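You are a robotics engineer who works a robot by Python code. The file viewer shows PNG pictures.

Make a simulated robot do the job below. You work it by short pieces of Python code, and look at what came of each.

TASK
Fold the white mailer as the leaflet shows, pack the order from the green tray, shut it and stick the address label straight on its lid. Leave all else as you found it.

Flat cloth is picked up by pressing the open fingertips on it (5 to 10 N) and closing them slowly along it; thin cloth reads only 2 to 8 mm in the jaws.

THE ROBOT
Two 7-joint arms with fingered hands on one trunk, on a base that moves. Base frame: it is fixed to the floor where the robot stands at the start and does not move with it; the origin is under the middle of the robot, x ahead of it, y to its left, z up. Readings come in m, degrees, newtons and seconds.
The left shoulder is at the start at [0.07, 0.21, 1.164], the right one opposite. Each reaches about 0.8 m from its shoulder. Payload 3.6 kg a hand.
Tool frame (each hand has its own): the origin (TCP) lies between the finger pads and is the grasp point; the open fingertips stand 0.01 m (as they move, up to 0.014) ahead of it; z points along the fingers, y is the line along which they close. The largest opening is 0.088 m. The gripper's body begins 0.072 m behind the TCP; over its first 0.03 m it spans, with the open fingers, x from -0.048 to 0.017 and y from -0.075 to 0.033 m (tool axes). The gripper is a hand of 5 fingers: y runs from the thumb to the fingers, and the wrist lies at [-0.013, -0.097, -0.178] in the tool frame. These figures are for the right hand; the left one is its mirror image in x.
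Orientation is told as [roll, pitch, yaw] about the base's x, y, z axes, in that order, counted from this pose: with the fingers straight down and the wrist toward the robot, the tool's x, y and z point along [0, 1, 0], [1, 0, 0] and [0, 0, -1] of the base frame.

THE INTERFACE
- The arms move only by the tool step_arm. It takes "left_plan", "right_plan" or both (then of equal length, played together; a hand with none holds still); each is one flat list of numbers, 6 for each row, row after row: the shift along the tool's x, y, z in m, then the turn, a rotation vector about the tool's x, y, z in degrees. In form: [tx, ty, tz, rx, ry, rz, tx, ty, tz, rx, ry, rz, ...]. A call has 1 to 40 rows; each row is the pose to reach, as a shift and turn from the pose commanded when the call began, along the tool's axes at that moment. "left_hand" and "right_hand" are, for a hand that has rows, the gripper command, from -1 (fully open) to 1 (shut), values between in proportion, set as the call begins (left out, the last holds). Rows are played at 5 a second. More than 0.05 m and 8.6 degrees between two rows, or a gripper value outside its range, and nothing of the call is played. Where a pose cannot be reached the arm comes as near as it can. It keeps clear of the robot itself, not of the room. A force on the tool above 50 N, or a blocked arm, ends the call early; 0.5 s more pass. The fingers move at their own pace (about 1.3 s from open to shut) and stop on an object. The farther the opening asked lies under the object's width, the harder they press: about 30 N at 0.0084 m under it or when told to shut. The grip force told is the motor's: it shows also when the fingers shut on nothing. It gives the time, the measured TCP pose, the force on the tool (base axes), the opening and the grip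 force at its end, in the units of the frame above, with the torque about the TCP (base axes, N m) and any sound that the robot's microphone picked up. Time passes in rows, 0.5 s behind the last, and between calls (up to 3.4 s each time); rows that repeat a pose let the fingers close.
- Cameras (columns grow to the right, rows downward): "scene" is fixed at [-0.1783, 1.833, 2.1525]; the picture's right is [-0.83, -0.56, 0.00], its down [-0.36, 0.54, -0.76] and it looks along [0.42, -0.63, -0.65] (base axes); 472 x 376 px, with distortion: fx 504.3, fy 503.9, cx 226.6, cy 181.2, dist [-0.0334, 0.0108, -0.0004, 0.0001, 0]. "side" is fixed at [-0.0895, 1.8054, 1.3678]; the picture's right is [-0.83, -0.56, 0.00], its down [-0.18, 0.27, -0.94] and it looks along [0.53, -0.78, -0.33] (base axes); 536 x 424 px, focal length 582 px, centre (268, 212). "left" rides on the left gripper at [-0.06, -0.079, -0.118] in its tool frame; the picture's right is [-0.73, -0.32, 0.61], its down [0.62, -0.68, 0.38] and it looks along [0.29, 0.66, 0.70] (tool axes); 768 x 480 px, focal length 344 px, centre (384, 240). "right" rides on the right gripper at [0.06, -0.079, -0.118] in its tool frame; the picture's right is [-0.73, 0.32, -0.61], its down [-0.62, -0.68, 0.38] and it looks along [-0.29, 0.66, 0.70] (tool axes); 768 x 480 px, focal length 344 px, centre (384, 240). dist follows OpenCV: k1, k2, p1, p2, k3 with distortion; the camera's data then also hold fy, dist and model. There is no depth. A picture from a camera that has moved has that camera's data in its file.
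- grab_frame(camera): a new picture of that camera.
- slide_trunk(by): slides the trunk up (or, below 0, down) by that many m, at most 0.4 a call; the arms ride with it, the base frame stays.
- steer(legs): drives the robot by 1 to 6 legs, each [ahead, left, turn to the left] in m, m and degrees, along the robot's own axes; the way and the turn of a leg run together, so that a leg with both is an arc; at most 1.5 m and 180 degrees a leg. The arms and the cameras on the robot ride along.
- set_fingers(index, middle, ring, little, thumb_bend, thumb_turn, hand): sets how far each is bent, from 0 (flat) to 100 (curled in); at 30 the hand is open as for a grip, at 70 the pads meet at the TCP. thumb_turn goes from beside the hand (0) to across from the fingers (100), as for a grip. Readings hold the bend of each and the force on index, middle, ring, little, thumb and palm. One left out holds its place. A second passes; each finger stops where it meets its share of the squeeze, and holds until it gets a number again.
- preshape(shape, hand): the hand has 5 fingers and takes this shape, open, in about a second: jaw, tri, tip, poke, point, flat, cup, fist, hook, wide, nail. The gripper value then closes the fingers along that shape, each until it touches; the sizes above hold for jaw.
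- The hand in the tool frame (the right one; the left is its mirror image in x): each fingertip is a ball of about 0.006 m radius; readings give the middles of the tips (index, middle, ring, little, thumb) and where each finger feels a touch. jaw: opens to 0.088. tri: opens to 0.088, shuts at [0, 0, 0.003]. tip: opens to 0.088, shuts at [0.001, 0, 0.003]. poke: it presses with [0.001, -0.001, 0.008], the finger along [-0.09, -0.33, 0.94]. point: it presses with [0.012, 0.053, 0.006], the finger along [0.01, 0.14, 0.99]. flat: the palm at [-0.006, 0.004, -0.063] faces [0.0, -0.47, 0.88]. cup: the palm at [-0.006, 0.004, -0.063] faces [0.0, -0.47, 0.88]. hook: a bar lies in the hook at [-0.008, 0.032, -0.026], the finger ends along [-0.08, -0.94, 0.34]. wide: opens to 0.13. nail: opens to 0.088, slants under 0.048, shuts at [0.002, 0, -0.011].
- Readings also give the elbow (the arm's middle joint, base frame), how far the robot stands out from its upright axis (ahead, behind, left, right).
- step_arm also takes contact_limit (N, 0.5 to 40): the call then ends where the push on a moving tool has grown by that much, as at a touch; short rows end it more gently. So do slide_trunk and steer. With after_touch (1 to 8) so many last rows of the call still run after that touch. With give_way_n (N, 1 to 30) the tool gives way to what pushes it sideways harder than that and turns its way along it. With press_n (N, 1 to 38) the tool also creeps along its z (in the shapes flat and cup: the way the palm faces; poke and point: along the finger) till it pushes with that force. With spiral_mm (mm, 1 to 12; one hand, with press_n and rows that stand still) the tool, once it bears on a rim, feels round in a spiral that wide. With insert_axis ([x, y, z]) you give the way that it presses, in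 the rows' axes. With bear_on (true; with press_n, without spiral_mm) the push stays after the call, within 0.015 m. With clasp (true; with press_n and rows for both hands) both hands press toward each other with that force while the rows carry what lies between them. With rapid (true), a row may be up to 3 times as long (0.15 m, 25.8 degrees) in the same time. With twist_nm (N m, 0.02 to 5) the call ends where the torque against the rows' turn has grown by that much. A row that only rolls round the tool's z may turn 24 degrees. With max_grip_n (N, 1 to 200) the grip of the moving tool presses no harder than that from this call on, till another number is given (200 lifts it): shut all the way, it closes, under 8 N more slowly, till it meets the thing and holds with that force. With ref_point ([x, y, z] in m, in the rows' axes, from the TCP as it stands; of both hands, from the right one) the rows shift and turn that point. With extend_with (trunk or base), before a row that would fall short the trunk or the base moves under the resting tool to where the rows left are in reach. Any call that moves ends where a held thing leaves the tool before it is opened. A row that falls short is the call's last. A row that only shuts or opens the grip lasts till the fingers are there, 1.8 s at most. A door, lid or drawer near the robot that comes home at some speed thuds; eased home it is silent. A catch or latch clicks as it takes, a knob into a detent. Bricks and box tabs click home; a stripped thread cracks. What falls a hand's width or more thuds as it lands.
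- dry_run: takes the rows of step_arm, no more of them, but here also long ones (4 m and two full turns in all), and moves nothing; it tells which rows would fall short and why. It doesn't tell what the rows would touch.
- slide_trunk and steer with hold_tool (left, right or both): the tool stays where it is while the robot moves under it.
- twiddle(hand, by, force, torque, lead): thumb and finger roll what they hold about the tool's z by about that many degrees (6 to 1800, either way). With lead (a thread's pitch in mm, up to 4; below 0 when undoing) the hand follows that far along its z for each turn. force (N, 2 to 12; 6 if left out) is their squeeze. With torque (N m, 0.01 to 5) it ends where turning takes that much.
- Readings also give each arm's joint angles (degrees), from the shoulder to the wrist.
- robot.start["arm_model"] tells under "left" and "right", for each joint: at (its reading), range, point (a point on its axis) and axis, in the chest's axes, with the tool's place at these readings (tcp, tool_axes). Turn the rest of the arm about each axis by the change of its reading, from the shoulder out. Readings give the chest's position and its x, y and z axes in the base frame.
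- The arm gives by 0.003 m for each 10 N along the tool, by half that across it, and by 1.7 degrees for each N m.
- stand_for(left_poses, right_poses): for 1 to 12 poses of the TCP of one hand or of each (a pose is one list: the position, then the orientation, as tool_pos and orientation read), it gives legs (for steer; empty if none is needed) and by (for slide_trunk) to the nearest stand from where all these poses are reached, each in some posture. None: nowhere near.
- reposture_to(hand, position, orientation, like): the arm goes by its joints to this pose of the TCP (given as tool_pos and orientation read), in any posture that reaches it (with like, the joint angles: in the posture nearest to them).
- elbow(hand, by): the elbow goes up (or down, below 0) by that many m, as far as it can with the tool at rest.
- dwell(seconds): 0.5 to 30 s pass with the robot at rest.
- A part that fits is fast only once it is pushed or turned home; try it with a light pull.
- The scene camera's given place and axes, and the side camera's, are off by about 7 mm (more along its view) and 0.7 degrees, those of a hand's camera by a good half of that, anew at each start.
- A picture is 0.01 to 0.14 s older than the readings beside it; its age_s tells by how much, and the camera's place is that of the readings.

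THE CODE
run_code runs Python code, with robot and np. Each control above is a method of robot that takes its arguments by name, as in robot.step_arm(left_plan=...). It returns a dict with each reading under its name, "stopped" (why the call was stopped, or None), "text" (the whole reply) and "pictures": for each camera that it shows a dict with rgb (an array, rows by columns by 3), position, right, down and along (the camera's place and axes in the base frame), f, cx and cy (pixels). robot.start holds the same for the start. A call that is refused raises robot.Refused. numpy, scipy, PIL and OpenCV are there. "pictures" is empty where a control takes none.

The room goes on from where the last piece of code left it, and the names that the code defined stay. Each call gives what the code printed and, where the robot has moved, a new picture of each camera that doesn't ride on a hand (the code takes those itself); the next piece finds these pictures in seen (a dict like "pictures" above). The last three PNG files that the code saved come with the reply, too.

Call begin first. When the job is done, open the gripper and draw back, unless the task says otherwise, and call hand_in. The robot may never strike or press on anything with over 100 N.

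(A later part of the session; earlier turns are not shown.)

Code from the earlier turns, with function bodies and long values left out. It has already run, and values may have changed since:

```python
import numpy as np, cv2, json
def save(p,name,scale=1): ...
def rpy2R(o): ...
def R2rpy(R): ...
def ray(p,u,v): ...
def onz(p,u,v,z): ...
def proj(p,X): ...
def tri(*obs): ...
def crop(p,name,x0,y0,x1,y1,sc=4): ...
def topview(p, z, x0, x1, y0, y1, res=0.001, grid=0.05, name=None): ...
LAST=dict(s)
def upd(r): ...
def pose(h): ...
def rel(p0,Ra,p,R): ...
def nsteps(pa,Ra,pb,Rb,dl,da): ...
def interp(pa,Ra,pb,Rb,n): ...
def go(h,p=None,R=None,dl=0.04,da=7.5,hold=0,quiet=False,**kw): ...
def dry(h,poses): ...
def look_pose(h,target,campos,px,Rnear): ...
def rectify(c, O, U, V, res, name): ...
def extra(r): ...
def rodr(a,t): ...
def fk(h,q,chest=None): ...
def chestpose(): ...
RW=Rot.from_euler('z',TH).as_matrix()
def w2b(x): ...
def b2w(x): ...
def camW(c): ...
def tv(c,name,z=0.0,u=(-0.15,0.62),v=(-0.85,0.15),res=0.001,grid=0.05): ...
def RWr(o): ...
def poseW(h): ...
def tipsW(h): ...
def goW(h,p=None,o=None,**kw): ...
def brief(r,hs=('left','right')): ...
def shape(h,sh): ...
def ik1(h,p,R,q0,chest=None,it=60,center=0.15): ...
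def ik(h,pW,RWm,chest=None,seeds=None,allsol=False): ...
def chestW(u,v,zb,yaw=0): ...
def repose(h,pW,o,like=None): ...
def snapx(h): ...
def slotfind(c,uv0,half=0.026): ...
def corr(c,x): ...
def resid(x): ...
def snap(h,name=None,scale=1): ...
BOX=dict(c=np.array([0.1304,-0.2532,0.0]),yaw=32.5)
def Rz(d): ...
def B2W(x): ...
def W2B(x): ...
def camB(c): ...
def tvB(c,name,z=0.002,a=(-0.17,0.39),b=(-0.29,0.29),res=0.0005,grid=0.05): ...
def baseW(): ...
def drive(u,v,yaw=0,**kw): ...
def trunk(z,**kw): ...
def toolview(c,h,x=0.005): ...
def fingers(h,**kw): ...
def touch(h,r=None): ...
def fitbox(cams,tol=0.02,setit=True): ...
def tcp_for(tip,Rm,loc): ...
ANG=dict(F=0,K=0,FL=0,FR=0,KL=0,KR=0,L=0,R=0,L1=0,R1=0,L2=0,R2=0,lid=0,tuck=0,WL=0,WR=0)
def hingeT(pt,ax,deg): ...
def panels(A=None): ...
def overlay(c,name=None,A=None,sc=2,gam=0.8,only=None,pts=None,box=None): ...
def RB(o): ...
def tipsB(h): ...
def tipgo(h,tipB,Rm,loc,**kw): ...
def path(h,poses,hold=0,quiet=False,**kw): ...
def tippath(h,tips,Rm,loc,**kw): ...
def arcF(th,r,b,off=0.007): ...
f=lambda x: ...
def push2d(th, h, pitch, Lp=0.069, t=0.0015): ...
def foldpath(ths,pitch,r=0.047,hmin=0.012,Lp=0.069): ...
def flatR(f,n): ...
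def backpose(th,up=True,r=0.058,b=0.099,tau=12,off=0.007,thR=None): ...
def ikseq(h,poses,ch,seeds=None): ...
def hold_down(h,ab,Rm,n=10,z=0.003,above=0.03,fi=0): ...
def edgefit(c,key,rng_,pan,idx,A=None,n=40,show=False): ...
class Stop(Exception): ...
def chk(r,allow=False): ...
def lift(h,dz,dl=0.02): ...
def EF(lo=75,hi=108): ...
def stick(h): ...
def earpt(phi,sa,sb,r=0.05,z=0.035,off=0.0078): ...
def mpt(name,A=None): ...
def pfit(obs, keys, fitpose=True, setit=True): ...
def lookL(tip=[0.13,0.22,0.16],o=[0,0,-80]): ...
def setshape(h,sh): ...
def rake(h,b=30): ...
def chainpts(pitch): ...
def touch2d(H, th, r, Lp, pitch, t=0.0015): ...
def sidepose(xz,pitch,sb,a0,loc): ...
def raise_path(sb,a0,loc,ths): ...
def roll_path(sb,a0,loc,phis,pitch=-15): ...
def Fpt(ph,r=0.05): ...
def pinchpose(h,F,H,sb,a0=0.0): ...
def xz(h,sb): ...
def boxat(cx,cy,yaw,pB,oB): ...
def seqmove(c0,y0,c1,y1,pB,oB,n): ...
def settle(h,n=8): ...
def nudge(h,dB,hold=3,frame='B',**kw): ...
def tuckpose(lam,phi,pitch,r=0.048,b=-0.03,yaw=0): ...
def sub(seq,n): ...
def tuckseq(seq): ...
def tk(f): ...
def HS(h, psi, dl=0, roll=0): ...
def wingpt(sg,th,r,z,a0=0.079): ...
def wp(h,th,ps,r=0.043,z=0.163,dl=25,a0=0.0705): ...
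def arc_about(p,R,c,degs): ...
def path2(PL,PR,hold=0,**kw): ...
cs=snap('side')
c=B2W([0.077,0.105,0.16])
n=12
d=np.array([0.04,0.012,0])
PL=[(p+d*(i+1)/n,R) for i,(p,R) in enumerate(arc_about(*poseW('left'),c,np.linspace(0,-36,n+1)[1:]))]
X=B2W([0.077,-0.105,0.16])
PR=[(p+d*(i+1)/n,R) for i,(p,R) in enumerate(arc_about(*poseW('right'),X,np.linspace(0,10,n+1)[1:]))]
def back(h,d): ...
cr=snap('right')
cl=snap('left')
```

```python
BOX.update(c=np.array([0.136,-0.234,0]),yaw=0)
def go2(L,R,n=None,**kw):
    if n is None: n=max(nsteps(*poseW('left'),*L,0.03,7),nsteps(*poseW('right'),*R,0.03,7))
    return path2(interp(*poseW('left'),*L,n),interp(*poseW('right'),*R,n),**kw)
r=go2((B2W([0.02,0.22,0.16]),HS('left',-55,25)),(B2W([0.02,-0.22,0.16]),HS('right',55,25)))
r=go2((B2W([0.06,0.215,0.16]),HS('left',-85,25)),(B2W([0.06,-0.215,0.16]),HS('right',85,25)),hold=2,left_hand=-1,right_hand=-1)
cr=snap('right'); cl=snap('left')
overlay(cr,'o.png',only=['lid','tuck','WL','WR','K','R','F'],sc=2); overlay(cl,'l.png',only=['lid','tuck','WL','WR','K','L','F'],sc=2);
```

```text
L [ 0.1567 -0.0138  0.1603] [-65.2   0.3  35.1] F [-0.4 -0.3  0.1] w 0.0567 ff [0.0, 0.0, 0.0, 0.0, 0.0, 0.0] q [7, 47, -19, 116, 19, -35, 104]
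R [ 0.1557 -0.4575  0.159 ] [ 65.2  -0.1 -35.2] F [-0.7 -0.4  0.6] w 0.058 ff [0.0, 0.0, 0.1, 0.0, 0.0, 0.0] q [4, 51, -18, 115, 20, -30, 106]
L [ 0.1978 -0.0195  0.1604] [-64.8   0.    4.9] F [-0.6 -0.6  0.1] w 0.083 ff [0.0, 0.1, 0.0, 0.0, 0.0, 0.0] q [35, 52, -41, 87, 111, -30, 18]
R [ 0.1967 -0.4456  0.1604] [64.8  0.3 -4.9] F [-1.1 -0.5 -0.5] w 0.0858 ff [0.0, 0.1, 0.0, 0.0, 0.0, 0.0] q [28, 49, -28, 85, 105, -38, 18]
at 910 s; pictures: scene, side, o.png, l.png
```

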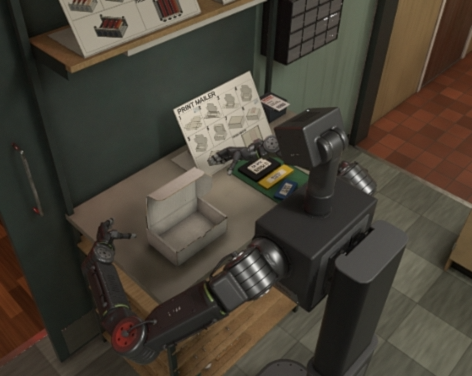

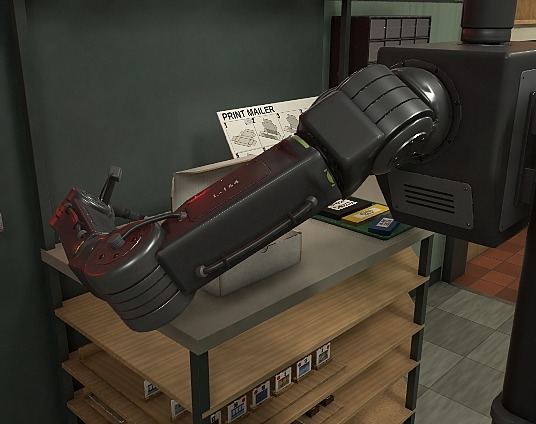

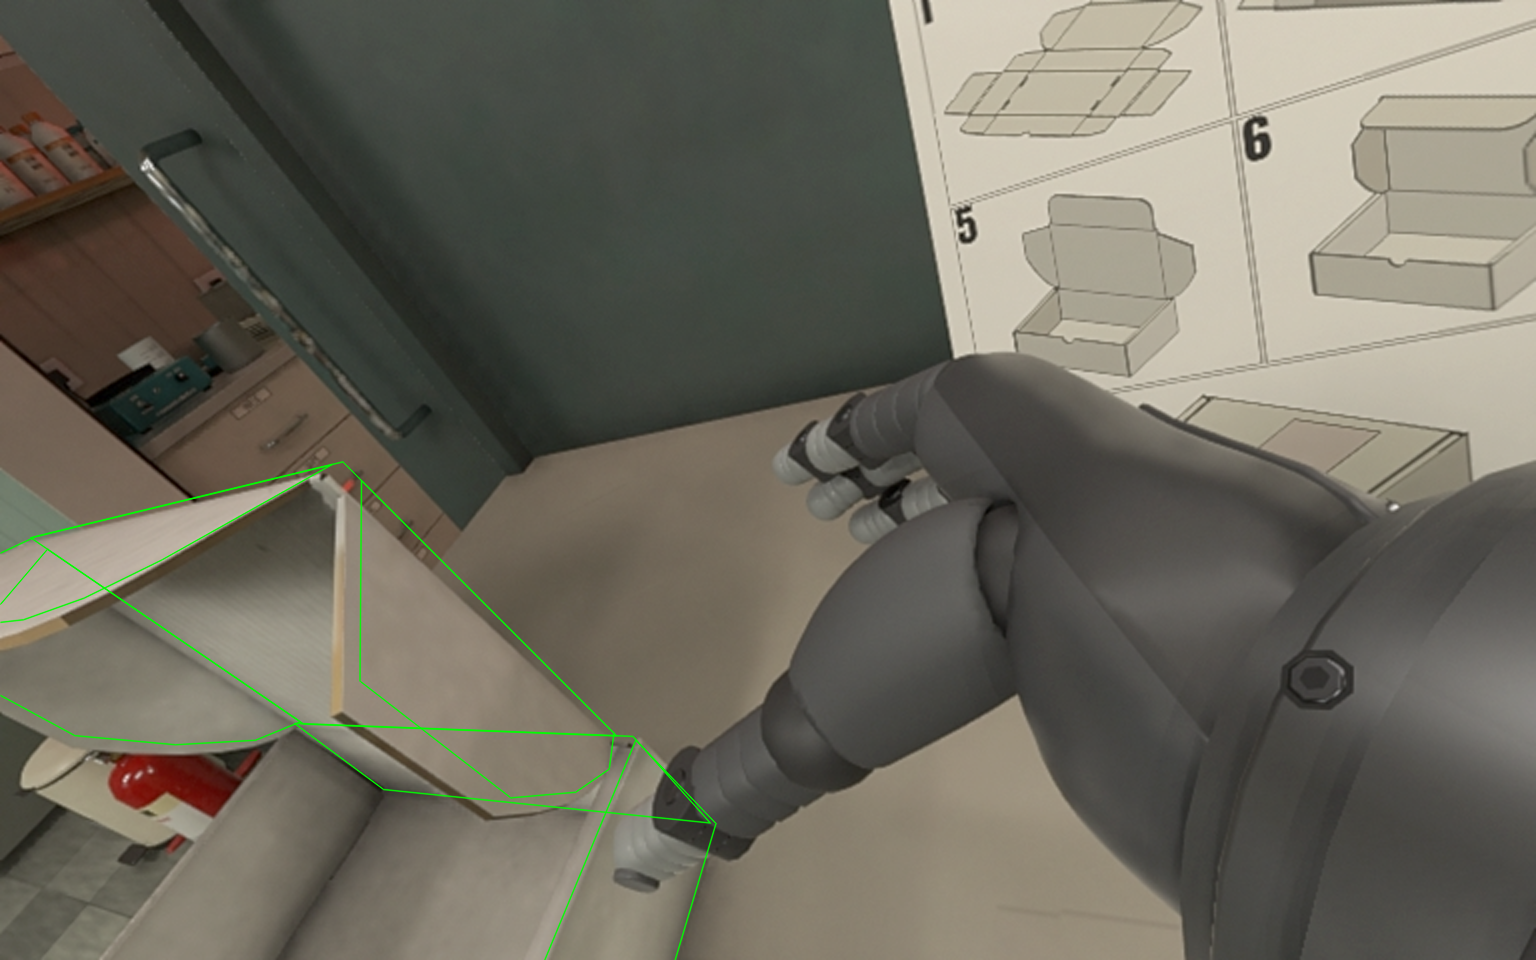

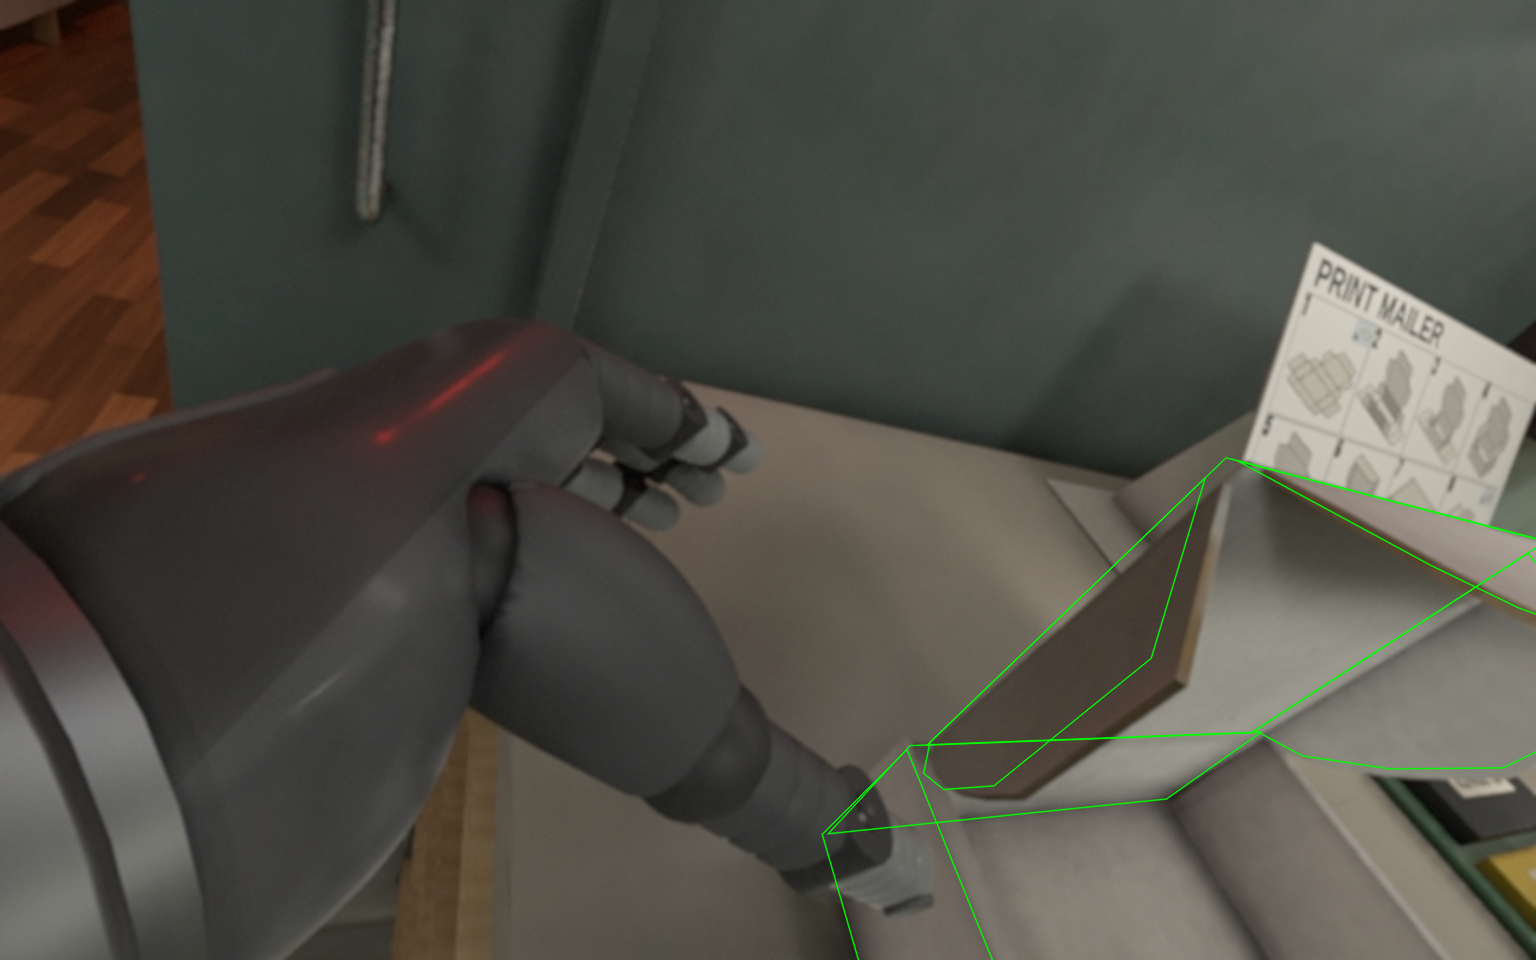

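```python
OR=[(cr,('lid',1),(322,476),2),(cr,('WR',4),(338,715),2),(cr,('WR',3),(488,818),2),(cr,('WR',5),(342,497),2),(cr,('K',1),(630,744),2),(cr,[0.074,0.1075,0.003],(383,795),2),(cr,('lid',3),(297,729),2)]
OL=[(cl,('WL',4),(1182,685),2),(cl,('WL',3),(1025,797),2),(cl,('WL',5),(1222,487),2),(cl,[0.074,-0.1075,0.003],(1168,802),2),(cl,('lid',0),(1262,738),2)]
pfit(OR,['lid','WR'],setit=False); pfit(OL,['lid','WL'],setit=False); pfit(OR+OL,['lid','WL','WR'])
print(panels()['lid'][1]); print(tipsB('left'),tipsB('right'))
```

```text
pose [ 0.1332 -0.2329] 0.1 {'lid': 3.5, 'WR': 60.4} px [1.2 2.7 3.  0.6 1.6 0.4 0.4]
pose [ 0.1363 -0.2374] -1.4 {'lid': 4.1, 'WL': 51.0} px [2.1 2.4 0.4 1.6 1.2]
pose [ 0.1331 -0.234 ] -0.8 {'lid': 2.8, 'WL': 50.1, 'WR': 60.0} px [3.1 2.1 4.5 3.1 1.5 1.9 2.9 1.  7.  2.8 2.9 1.8]
[[ 0.077  -0.105   0.071 ]
 [ 0.074  -0.105   0.2149]
 [ 0.074   0.105   0.2149]
 [ 0.077   0.105   0.071 ]]
[[0.1119 0.2163 0.1638]
 [0.1119 0.221  0.151 ]
 [0.1113 0.2306 0.1394]
 [0.1064 0.2502 0.134 ]
 [0.0126 0.21   0.1599]] [[ 0.1168 -0.2102  0.1636]
 [ 0.1152 -0.2143  0.1498]
 [ 0.1155 -0.2234  0.1384]
 [ 0.1095 -0.2426  0.1338]
 [ 0.0164 -0.206   0.1599]]
at 910 s; pictures: none, as the robot has not moved
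```

```python
r=go2((B2W([0.06,0.20,0.16]),HS('left',-88,25)),(B2W([0.06,-0.20,0.16]),HS('right',88,25)),hold=6,left_hand=0.69,right_hand=0.285)
TL=settle('left'); TR=np.array(LAST['right_fingertips']); print(TR)
def thumbpose(h,a,inw,z=0.16,ps=88,dl=25):
    sg=-1 if h=='right' else 1; Rm=HS(h,-sg*ps,dl); loc=np.array(LAST[h+'_fingertips'][4])
    return tcp_for(B2W([a,sg*(0.105-inw),z]),Rm,loc),Rm
r=go2(thumbpose('left',0.059,-0.035),thumbpose('right',0.041,-0.042),hold=2)
print(tipsB('left'),tipsB('right'))
cr=snap('right'); cl=snap('left')
overlay(cr,'o.png',only=['lid','WR','K','R'],sc=2); overlay(cl,'l.png',only=['lid','WL','K','L'],sc=2);
```

```text
L [ 0.1951 -0.0347  0.1595] [-64.9   0.    1.3] F [ 0.1 -0.2 -0.4] w 0.0156 ff [0.0, 0.0, 0.0, 0.1, 0.1, 0.0] q [36, 50, -41, 86, 112, -33, 16]
R [ 0.1896 -0.4354  0.1603] [65.1 -0.1 -3. ] F [0.5 0.2 0. ] w 0.0308 ff [0.0, 0.0, 0.0, 0.0, 0.0, 0.0] q [28, 48, -28, 86, 106, -39, 17]
left [64.0, 64.0, 64.0, 64.0, 64.0, 100.0] [[-0.0049, 0.0124, 0.0031], [0.0095, 0.0129, 0.0035], [0.0232, 0.0132, -0.0003], [0.0361, 0.0159, -0.0095], [-0.0003, -0.0129, 0.0017]]
[[ 0.0048  0.0216  0.0031]
 [-0.0083  0.0223  0.0029]
 [-0.0228  0.023   0.0001]
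 [-0.0348  0.0238 -0.0099]
 [-0.001  -0.0223  0.0029]]
L [ 0.2061 -0.0927  0.1606] [-65.3  -0.3   1. ] F [0.4 0.5 0.2] w 0.0138 ff [0.0, 0.1, 0.0, 0.0, 0.0, 0.0] q [40, 45, -48, 86, 102, -28, 26]
R [ 0.1923 -0.3842  0.1615] [65.1 -0.1 -3. ] F [ 0.1  0.4 -0.1] w 0.0311 ff [0.1, 0.0, 0.0, 0.0, 0.0, 0.0] q [31, 46, -35, 90, 98, -33, 27]
[[0.0837 0.1378 0.1638]
 [0.0841 0.1435 0.1506]
 [0.0841 0.1527 0.1397]
 [0.0864 0.1665 0.1319]
 [0.0583 0.1402 0.1601]] [[ 0.0831 -0.1454  0.1646]
 [ 0.0836 -0.1511  0.1528]
 [ 0.084  -0.1598  0.1408]
 [ 0.0842 -0.1739  0.1341]
 [ 0.0391 -0.1463  0.1593]]
at 915 s; pictures: scene, side, o.png, l.png
```

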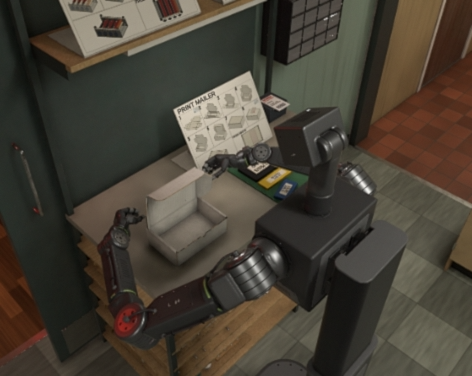

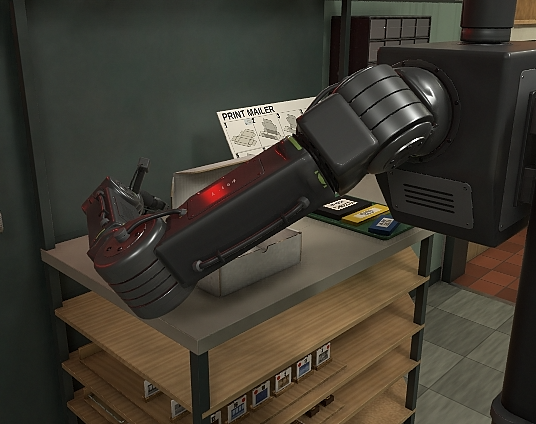

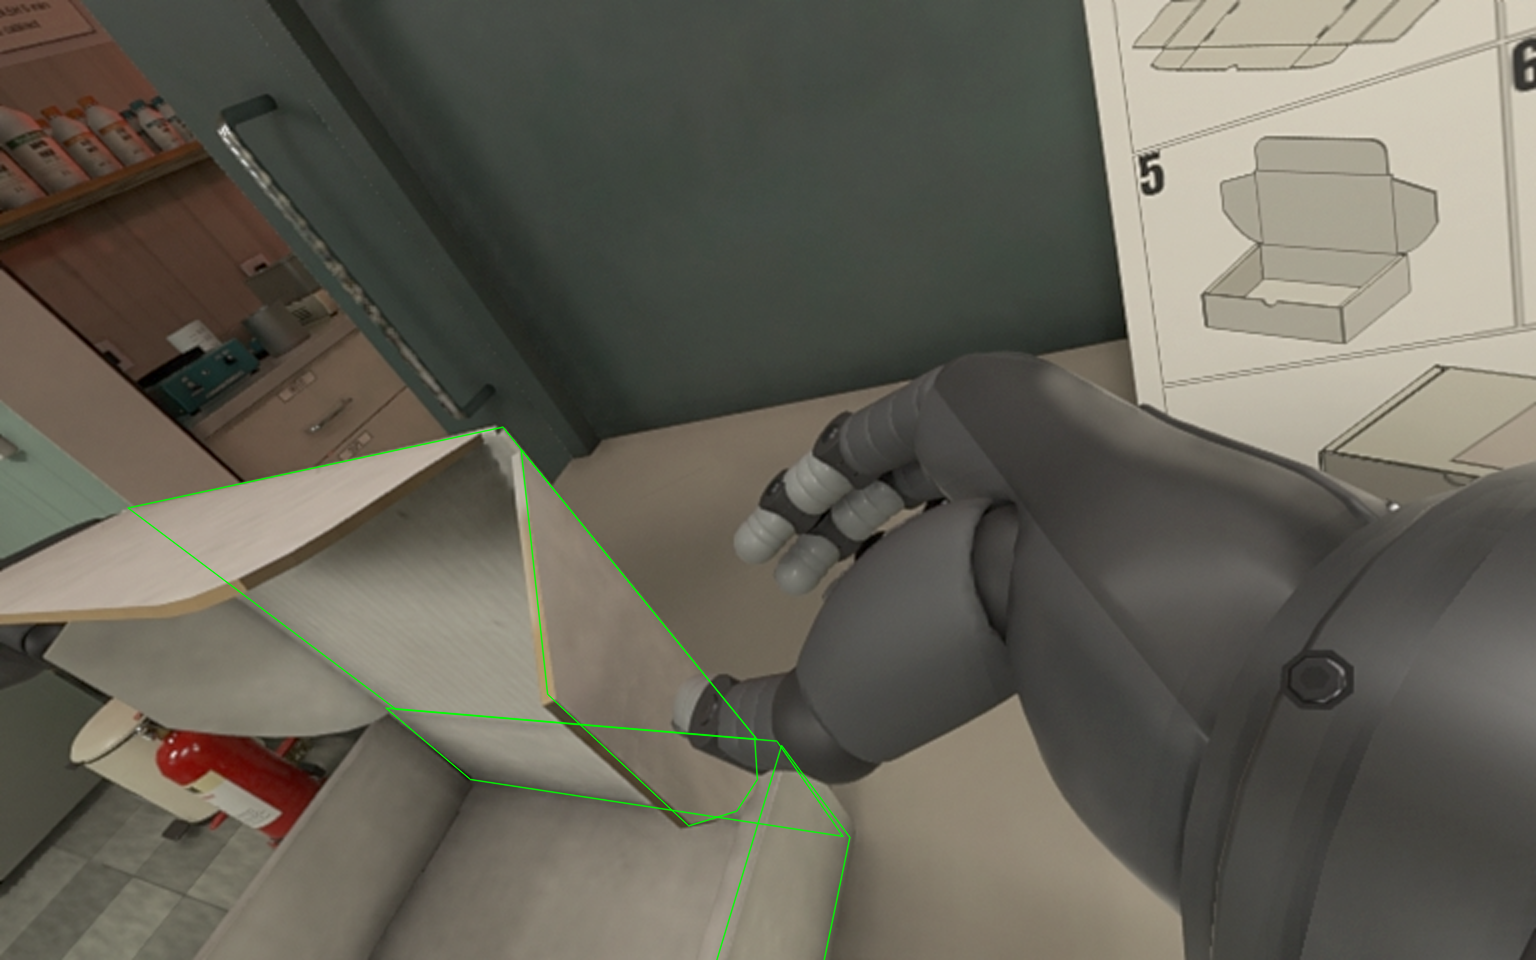

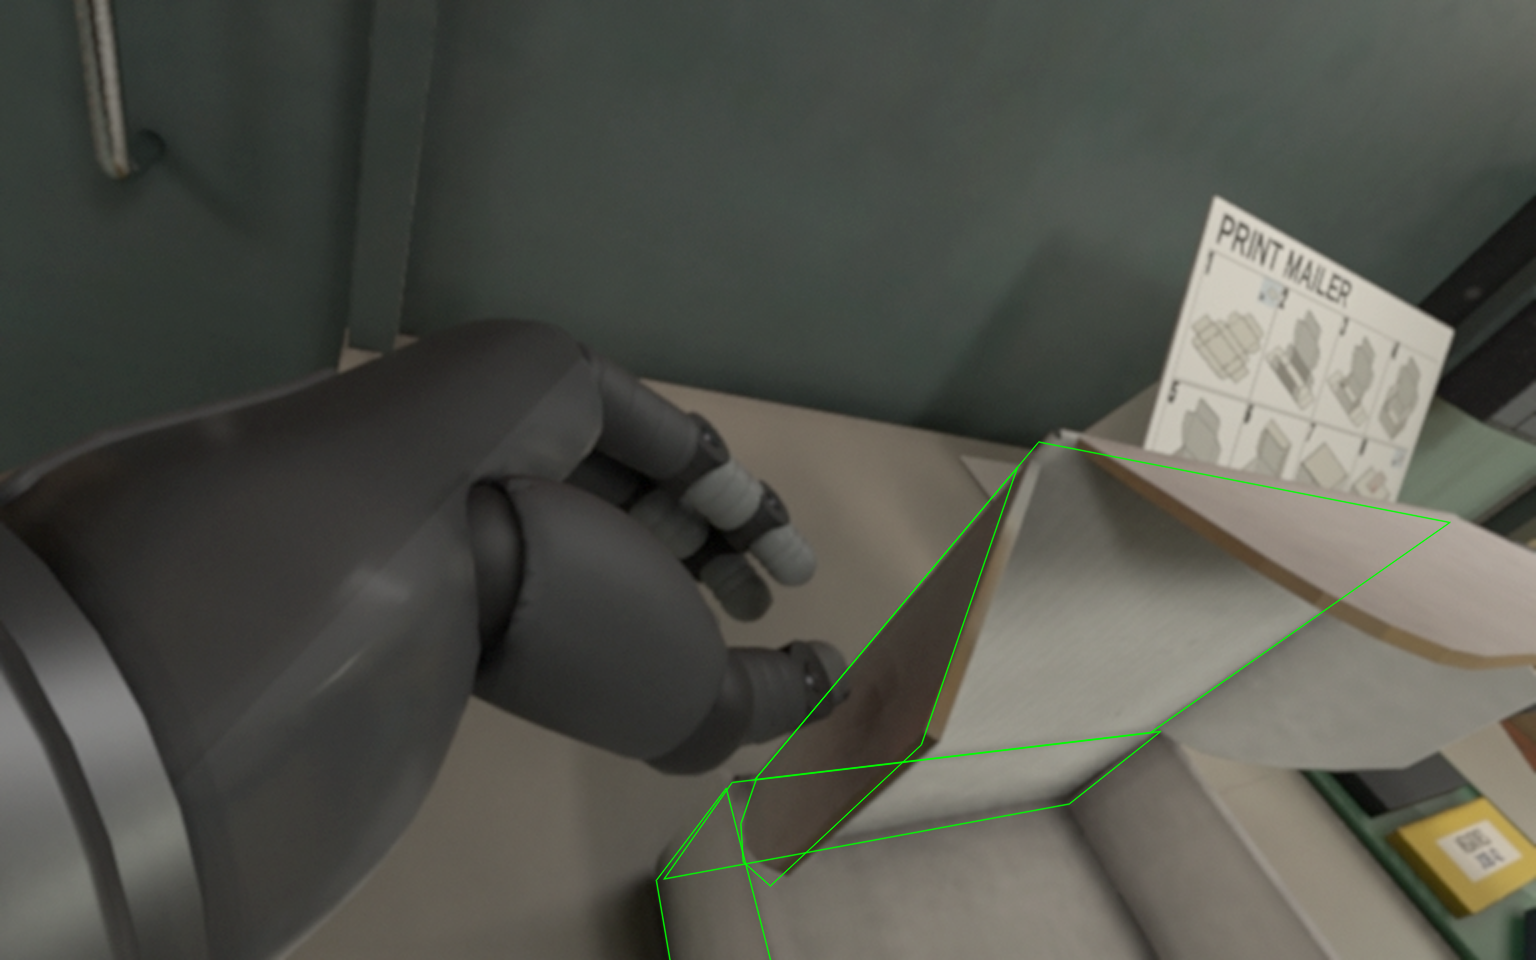

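```python
PL=[thumbpose('left',0.061,i) for i in (-0.028,-0.022,-0.019,-0.017,-0.015,-0.013,-0.012,-0.011,-0.011,-0.011)]
PR=[thumbpose('right',0.043,i) for i in (-0.035,-0.029,-0.024,-0.019,-0.014,-0.009,-0.004,0.001,0.005,0.009)]
r=path2(PL,PR,hold=2); print(tipsB('left')[4],tipsB('right')[[0,4]])
cr=snap('right'); cl=snap('left')
overlay(cr,'o.png',A={'WR':115},only=['lid','WR','K','R'],sc=2); overlay(cl,'l.png',A={'WL':72},only=['lid','WL','K','L'],sc=2);
```

```text
L [ 0.2091 -0.1159  0.1611] [-64.8   0.2   1.5] F [-0.8 -0.5  0.3] w 0.0138 ff [0.0, 0.1, 0.0, 0.1, 0.0, 0.0] q [44, 44, -53, 87, 97, -25, 33]
R [ 0.1969 -0.3345  0.1631] [65.  -0.1 -2.3] F [-0.3 -0.1  0.6] w 0.0323 ff [0.1, 0.0, 0.0, 0.0, 0.3, 0.0] q [35, 42, -41, 92, 87, -30, 38]
[0.0616 0.117  0.1607] [[ 0.0869 -0.0953  0.1662]
 [ 0.0419 -0.0972  0.1629]]
at 918 s; pictures: scene, side, o.png, l.png
```

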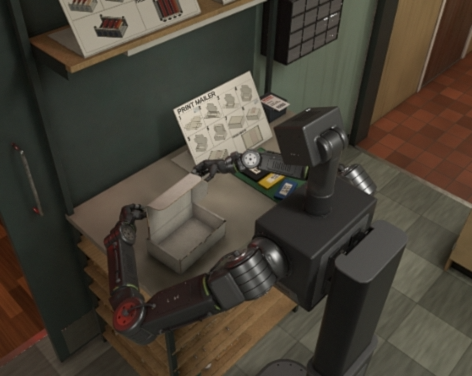

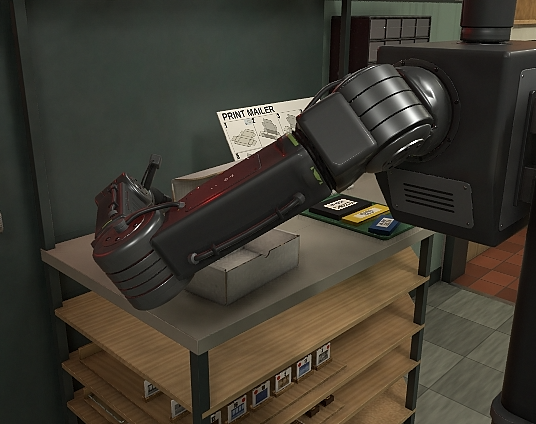

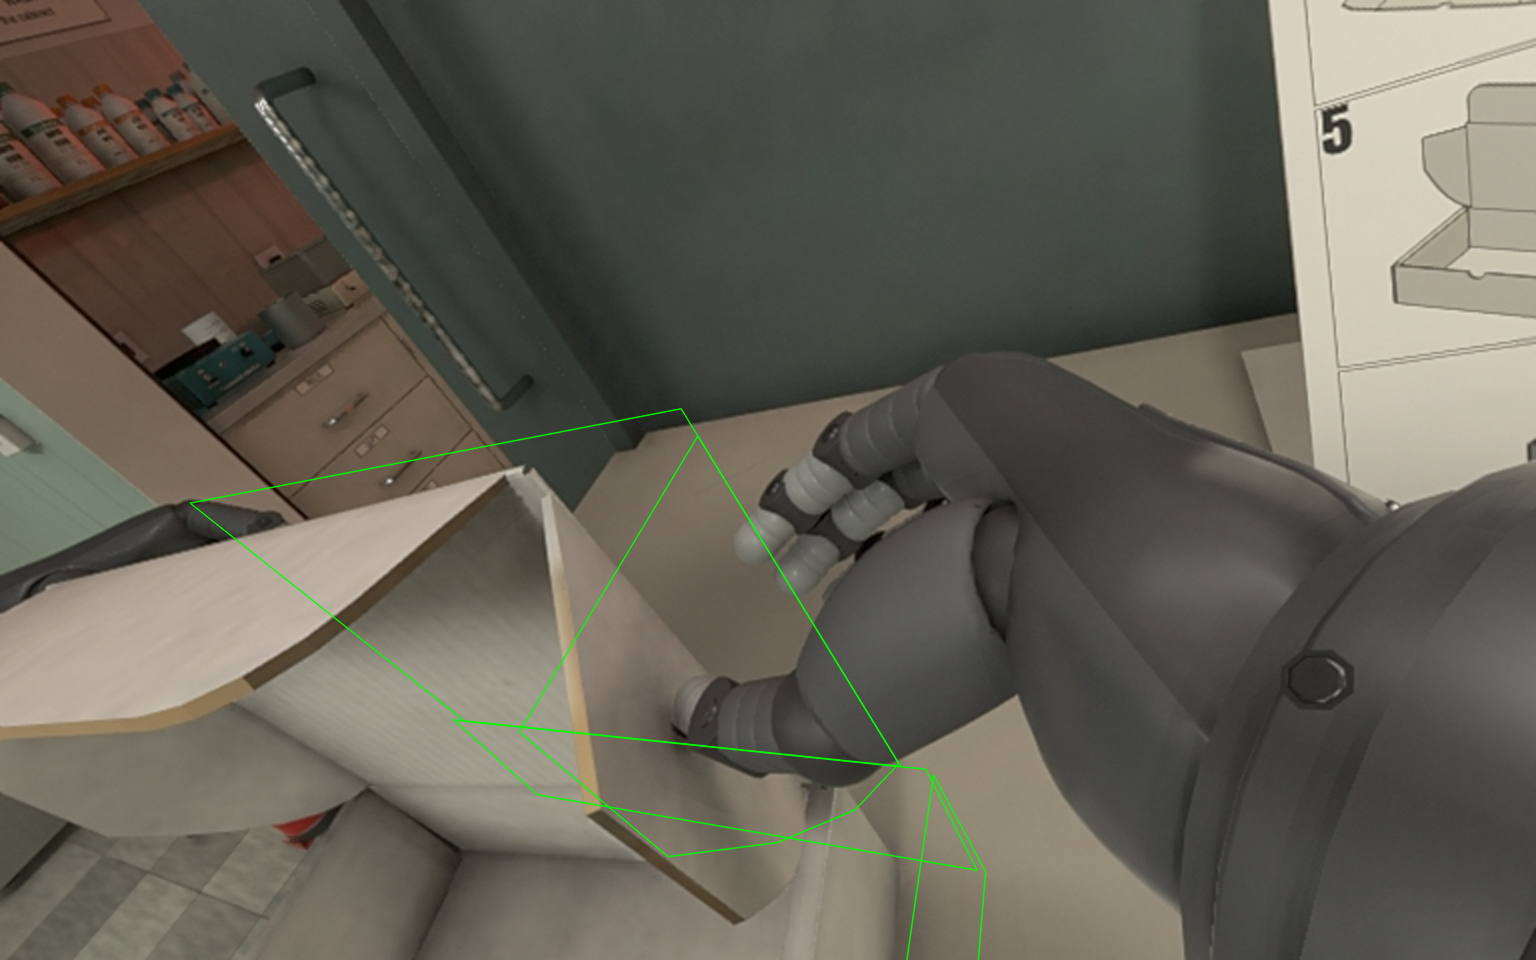

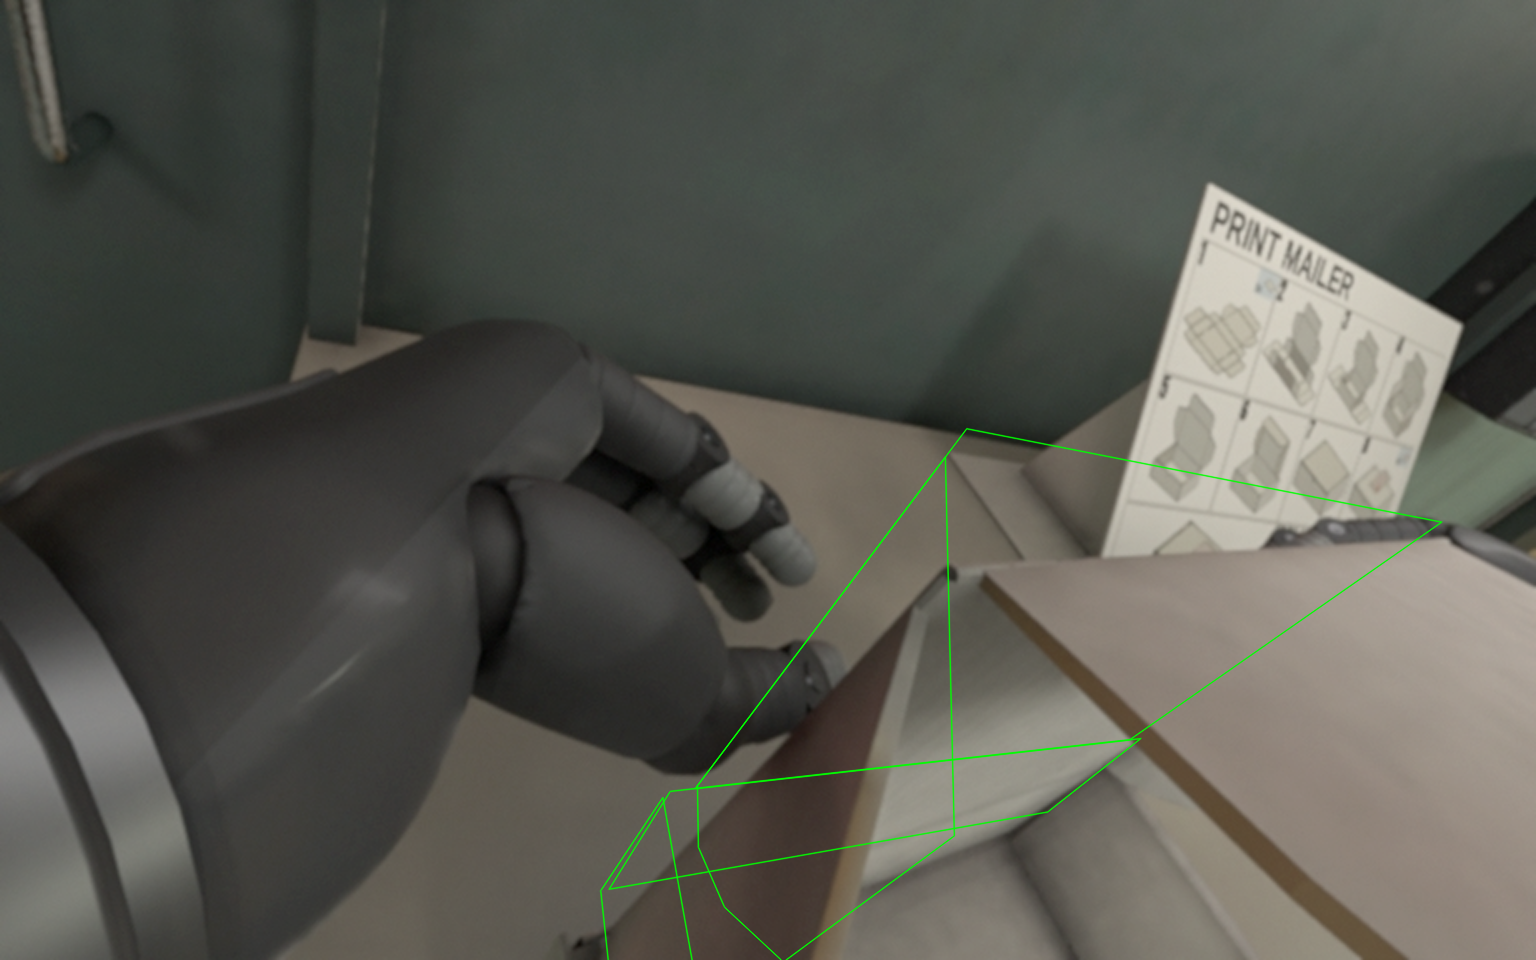

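```python
r=go2(thumbpose('left',0.075,-0.10,z=0.17),thumbpose('right',0.03,-0.06),hold=0,right_hand=-1)
r=goW('left',[0.10,0.03,0.26],RB([0,0,-65]),hold=0)
setshape('left','point')
cr=snap('right'); cl=snap('left'); cs=snap('side')
BOX.update(c=np.array([0.112,-0.215,0]),yaw=5)
overlay(cr,'o.png',only=['lid','WR','K','R','F'],sc=2); overlay(cl,'l.png',only=['lid','WL','K','L','F','base','R'],sc=2);
```

```text
L [ 0.2256 -0.0296  0.1727] [-65.3   0.    0.8] F [ 0.2  0.5 -0.1] w 0.0138 ff [0.0, 0.0, 0.0, 0.0, 0.0, 0.1] q [41, 46, -41, 78, 112, -38, 13]
R [ 0.1846 -0.4015  0.1605] [65.1  0.  -3. ] F [0.  0.3 0.1] w 0.082 ff [0.1, 0.1, 0.1, 0.1, 0.0, 0.0] q [29, 48, -32, 91, 100, -34, 24]
L [0.097  0.0294 0.2567] [ -0.1   0.4 -65.8] F [-0.4  0.4  0.6] w 0.0138 ff [0.1, 0.0, 0.0, 0.1, 0.1, 0.1] q [68, 65, -56, 103, 103, -74, -32]
left point [29.0, 100.0, 100.0, 100.0, 99.0, 87.0] [[-0.0116, 0.0535, -0.0001], [0.008, -0.0066, -0.0476], [0.0208, -0.008, -0.0531], [0.0313, -0.0072, -0.056], [-0.0151, 0.0264, -0.0225]]
at 928 s; pictures: scene, side, o.png, l.png
```

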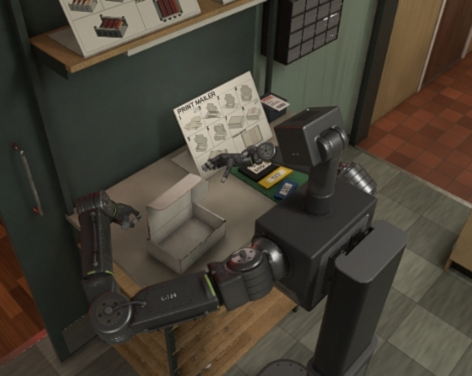

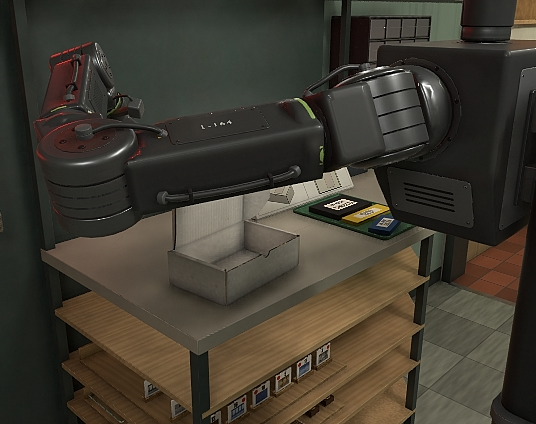

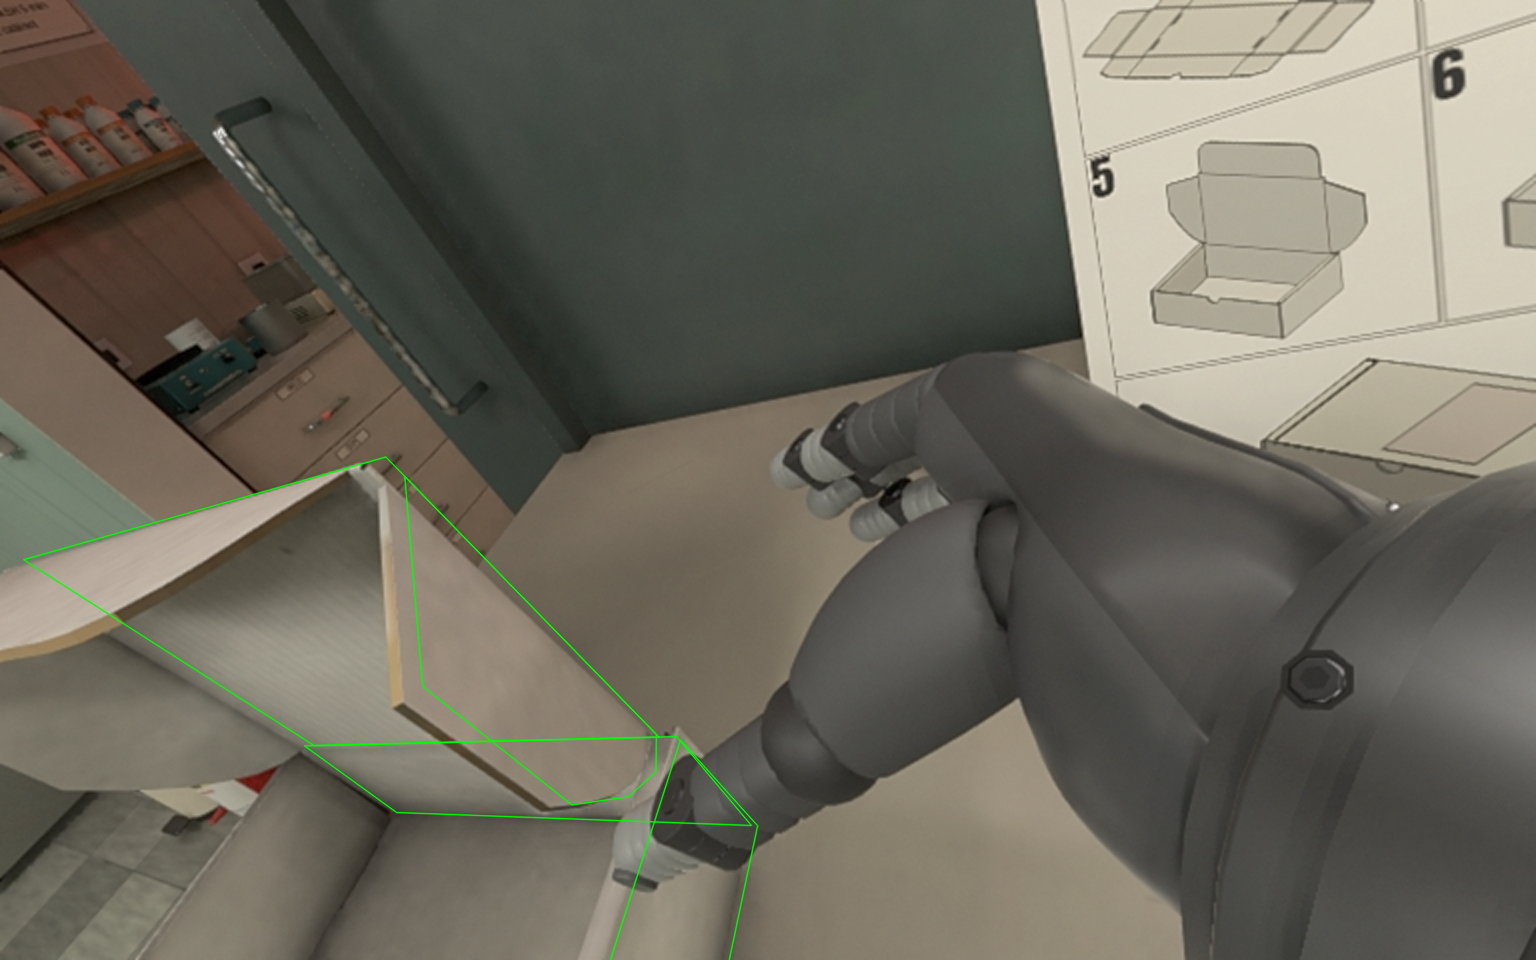

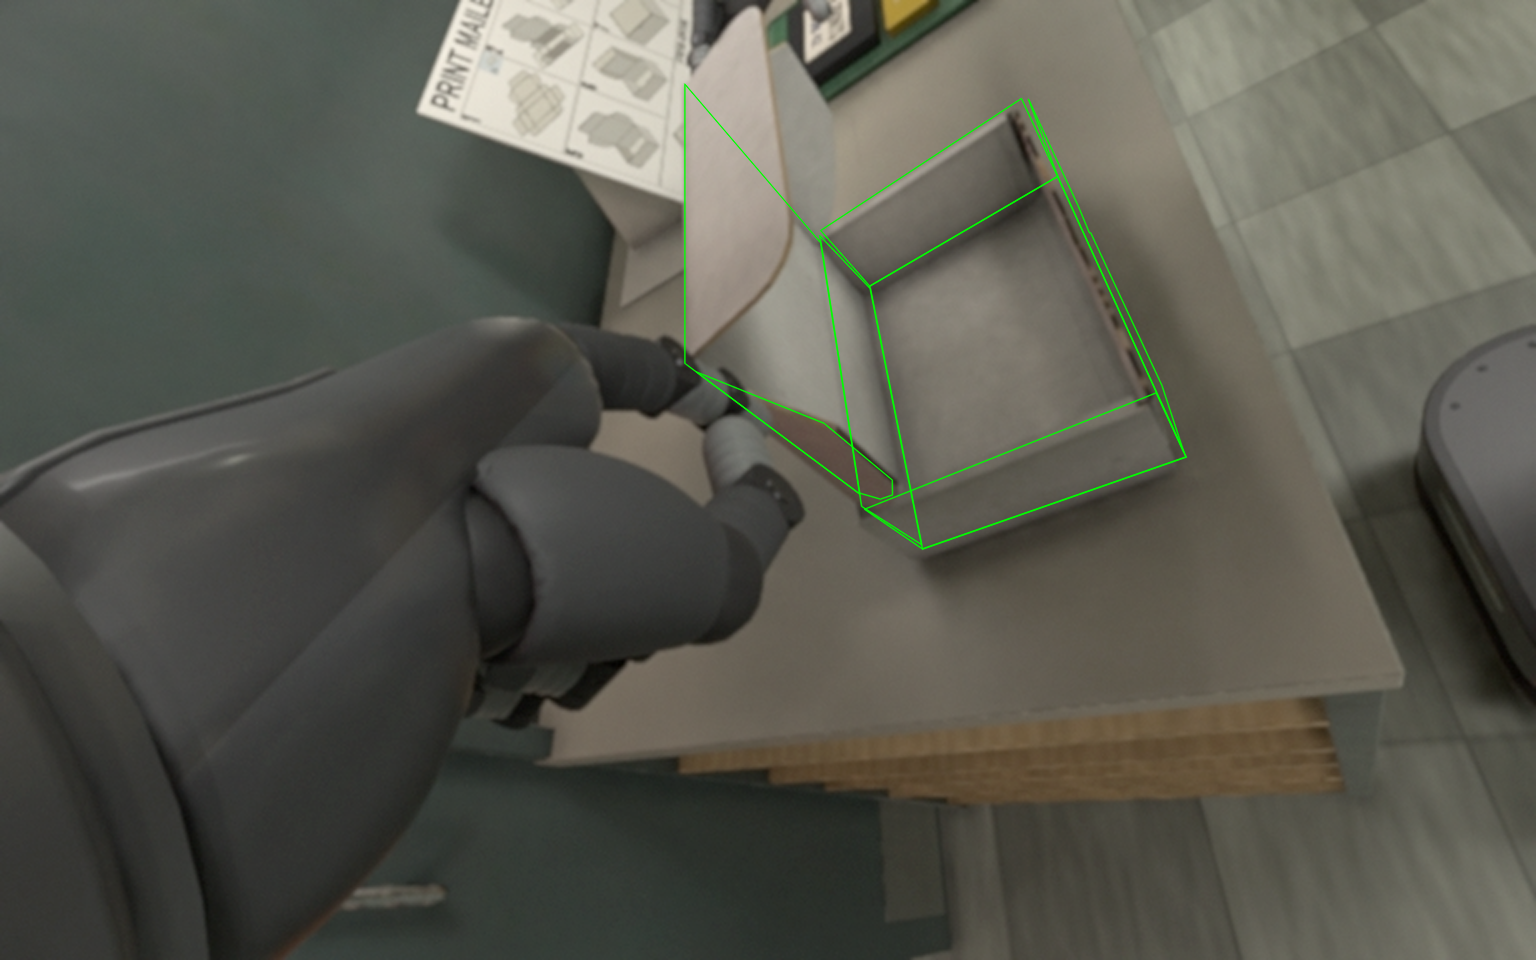

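```python
BOX.update(c=np.array([0.113,-0.211,0]),yaw=5.0)
Rl=RB([0,0,-68]); loc=np.array(LAST['left_fingertips'][0])
r=chk(tippath('left',[[-0.06,0.10,0.17],[-0.05,-0.01,0.10],[-0.025,-0.015,0.06]],Rl,loc))
r=hold_down('left',[-0.018,-0.015],Rl,n=15,above=0.02)
cr=snap('right'); overlay(cr,'o.png',only=['lid','WR','K','R','F'],sc=2); cl=snap('left','l.png')
```

```text
L [ 0.0779 -0.1764  0.0614] [  0.5  -0.1 -62.9] F [0.2 0.1 0.4] w 0.0806 ff [0.0, 0.0, 0.1, 0.0, 0.0, 0.0] q [53, 39, -73, 105, 61, -52, -2]
L [ 0.0828 -0.1758  0.0059] [ -0.1  -1.6 -63. ] F [-1.4  4.3 14.2] w 0.0806 ff [14.2, 0.0, 0.0, 0.0, 0.0, 0.2] q [49, 37, -76, 96, 62, -44, -8]
holder tip [-0.0182 -0.0162  0.0079]
at 942 s; pictures: scene, side, o.png, l.png
```

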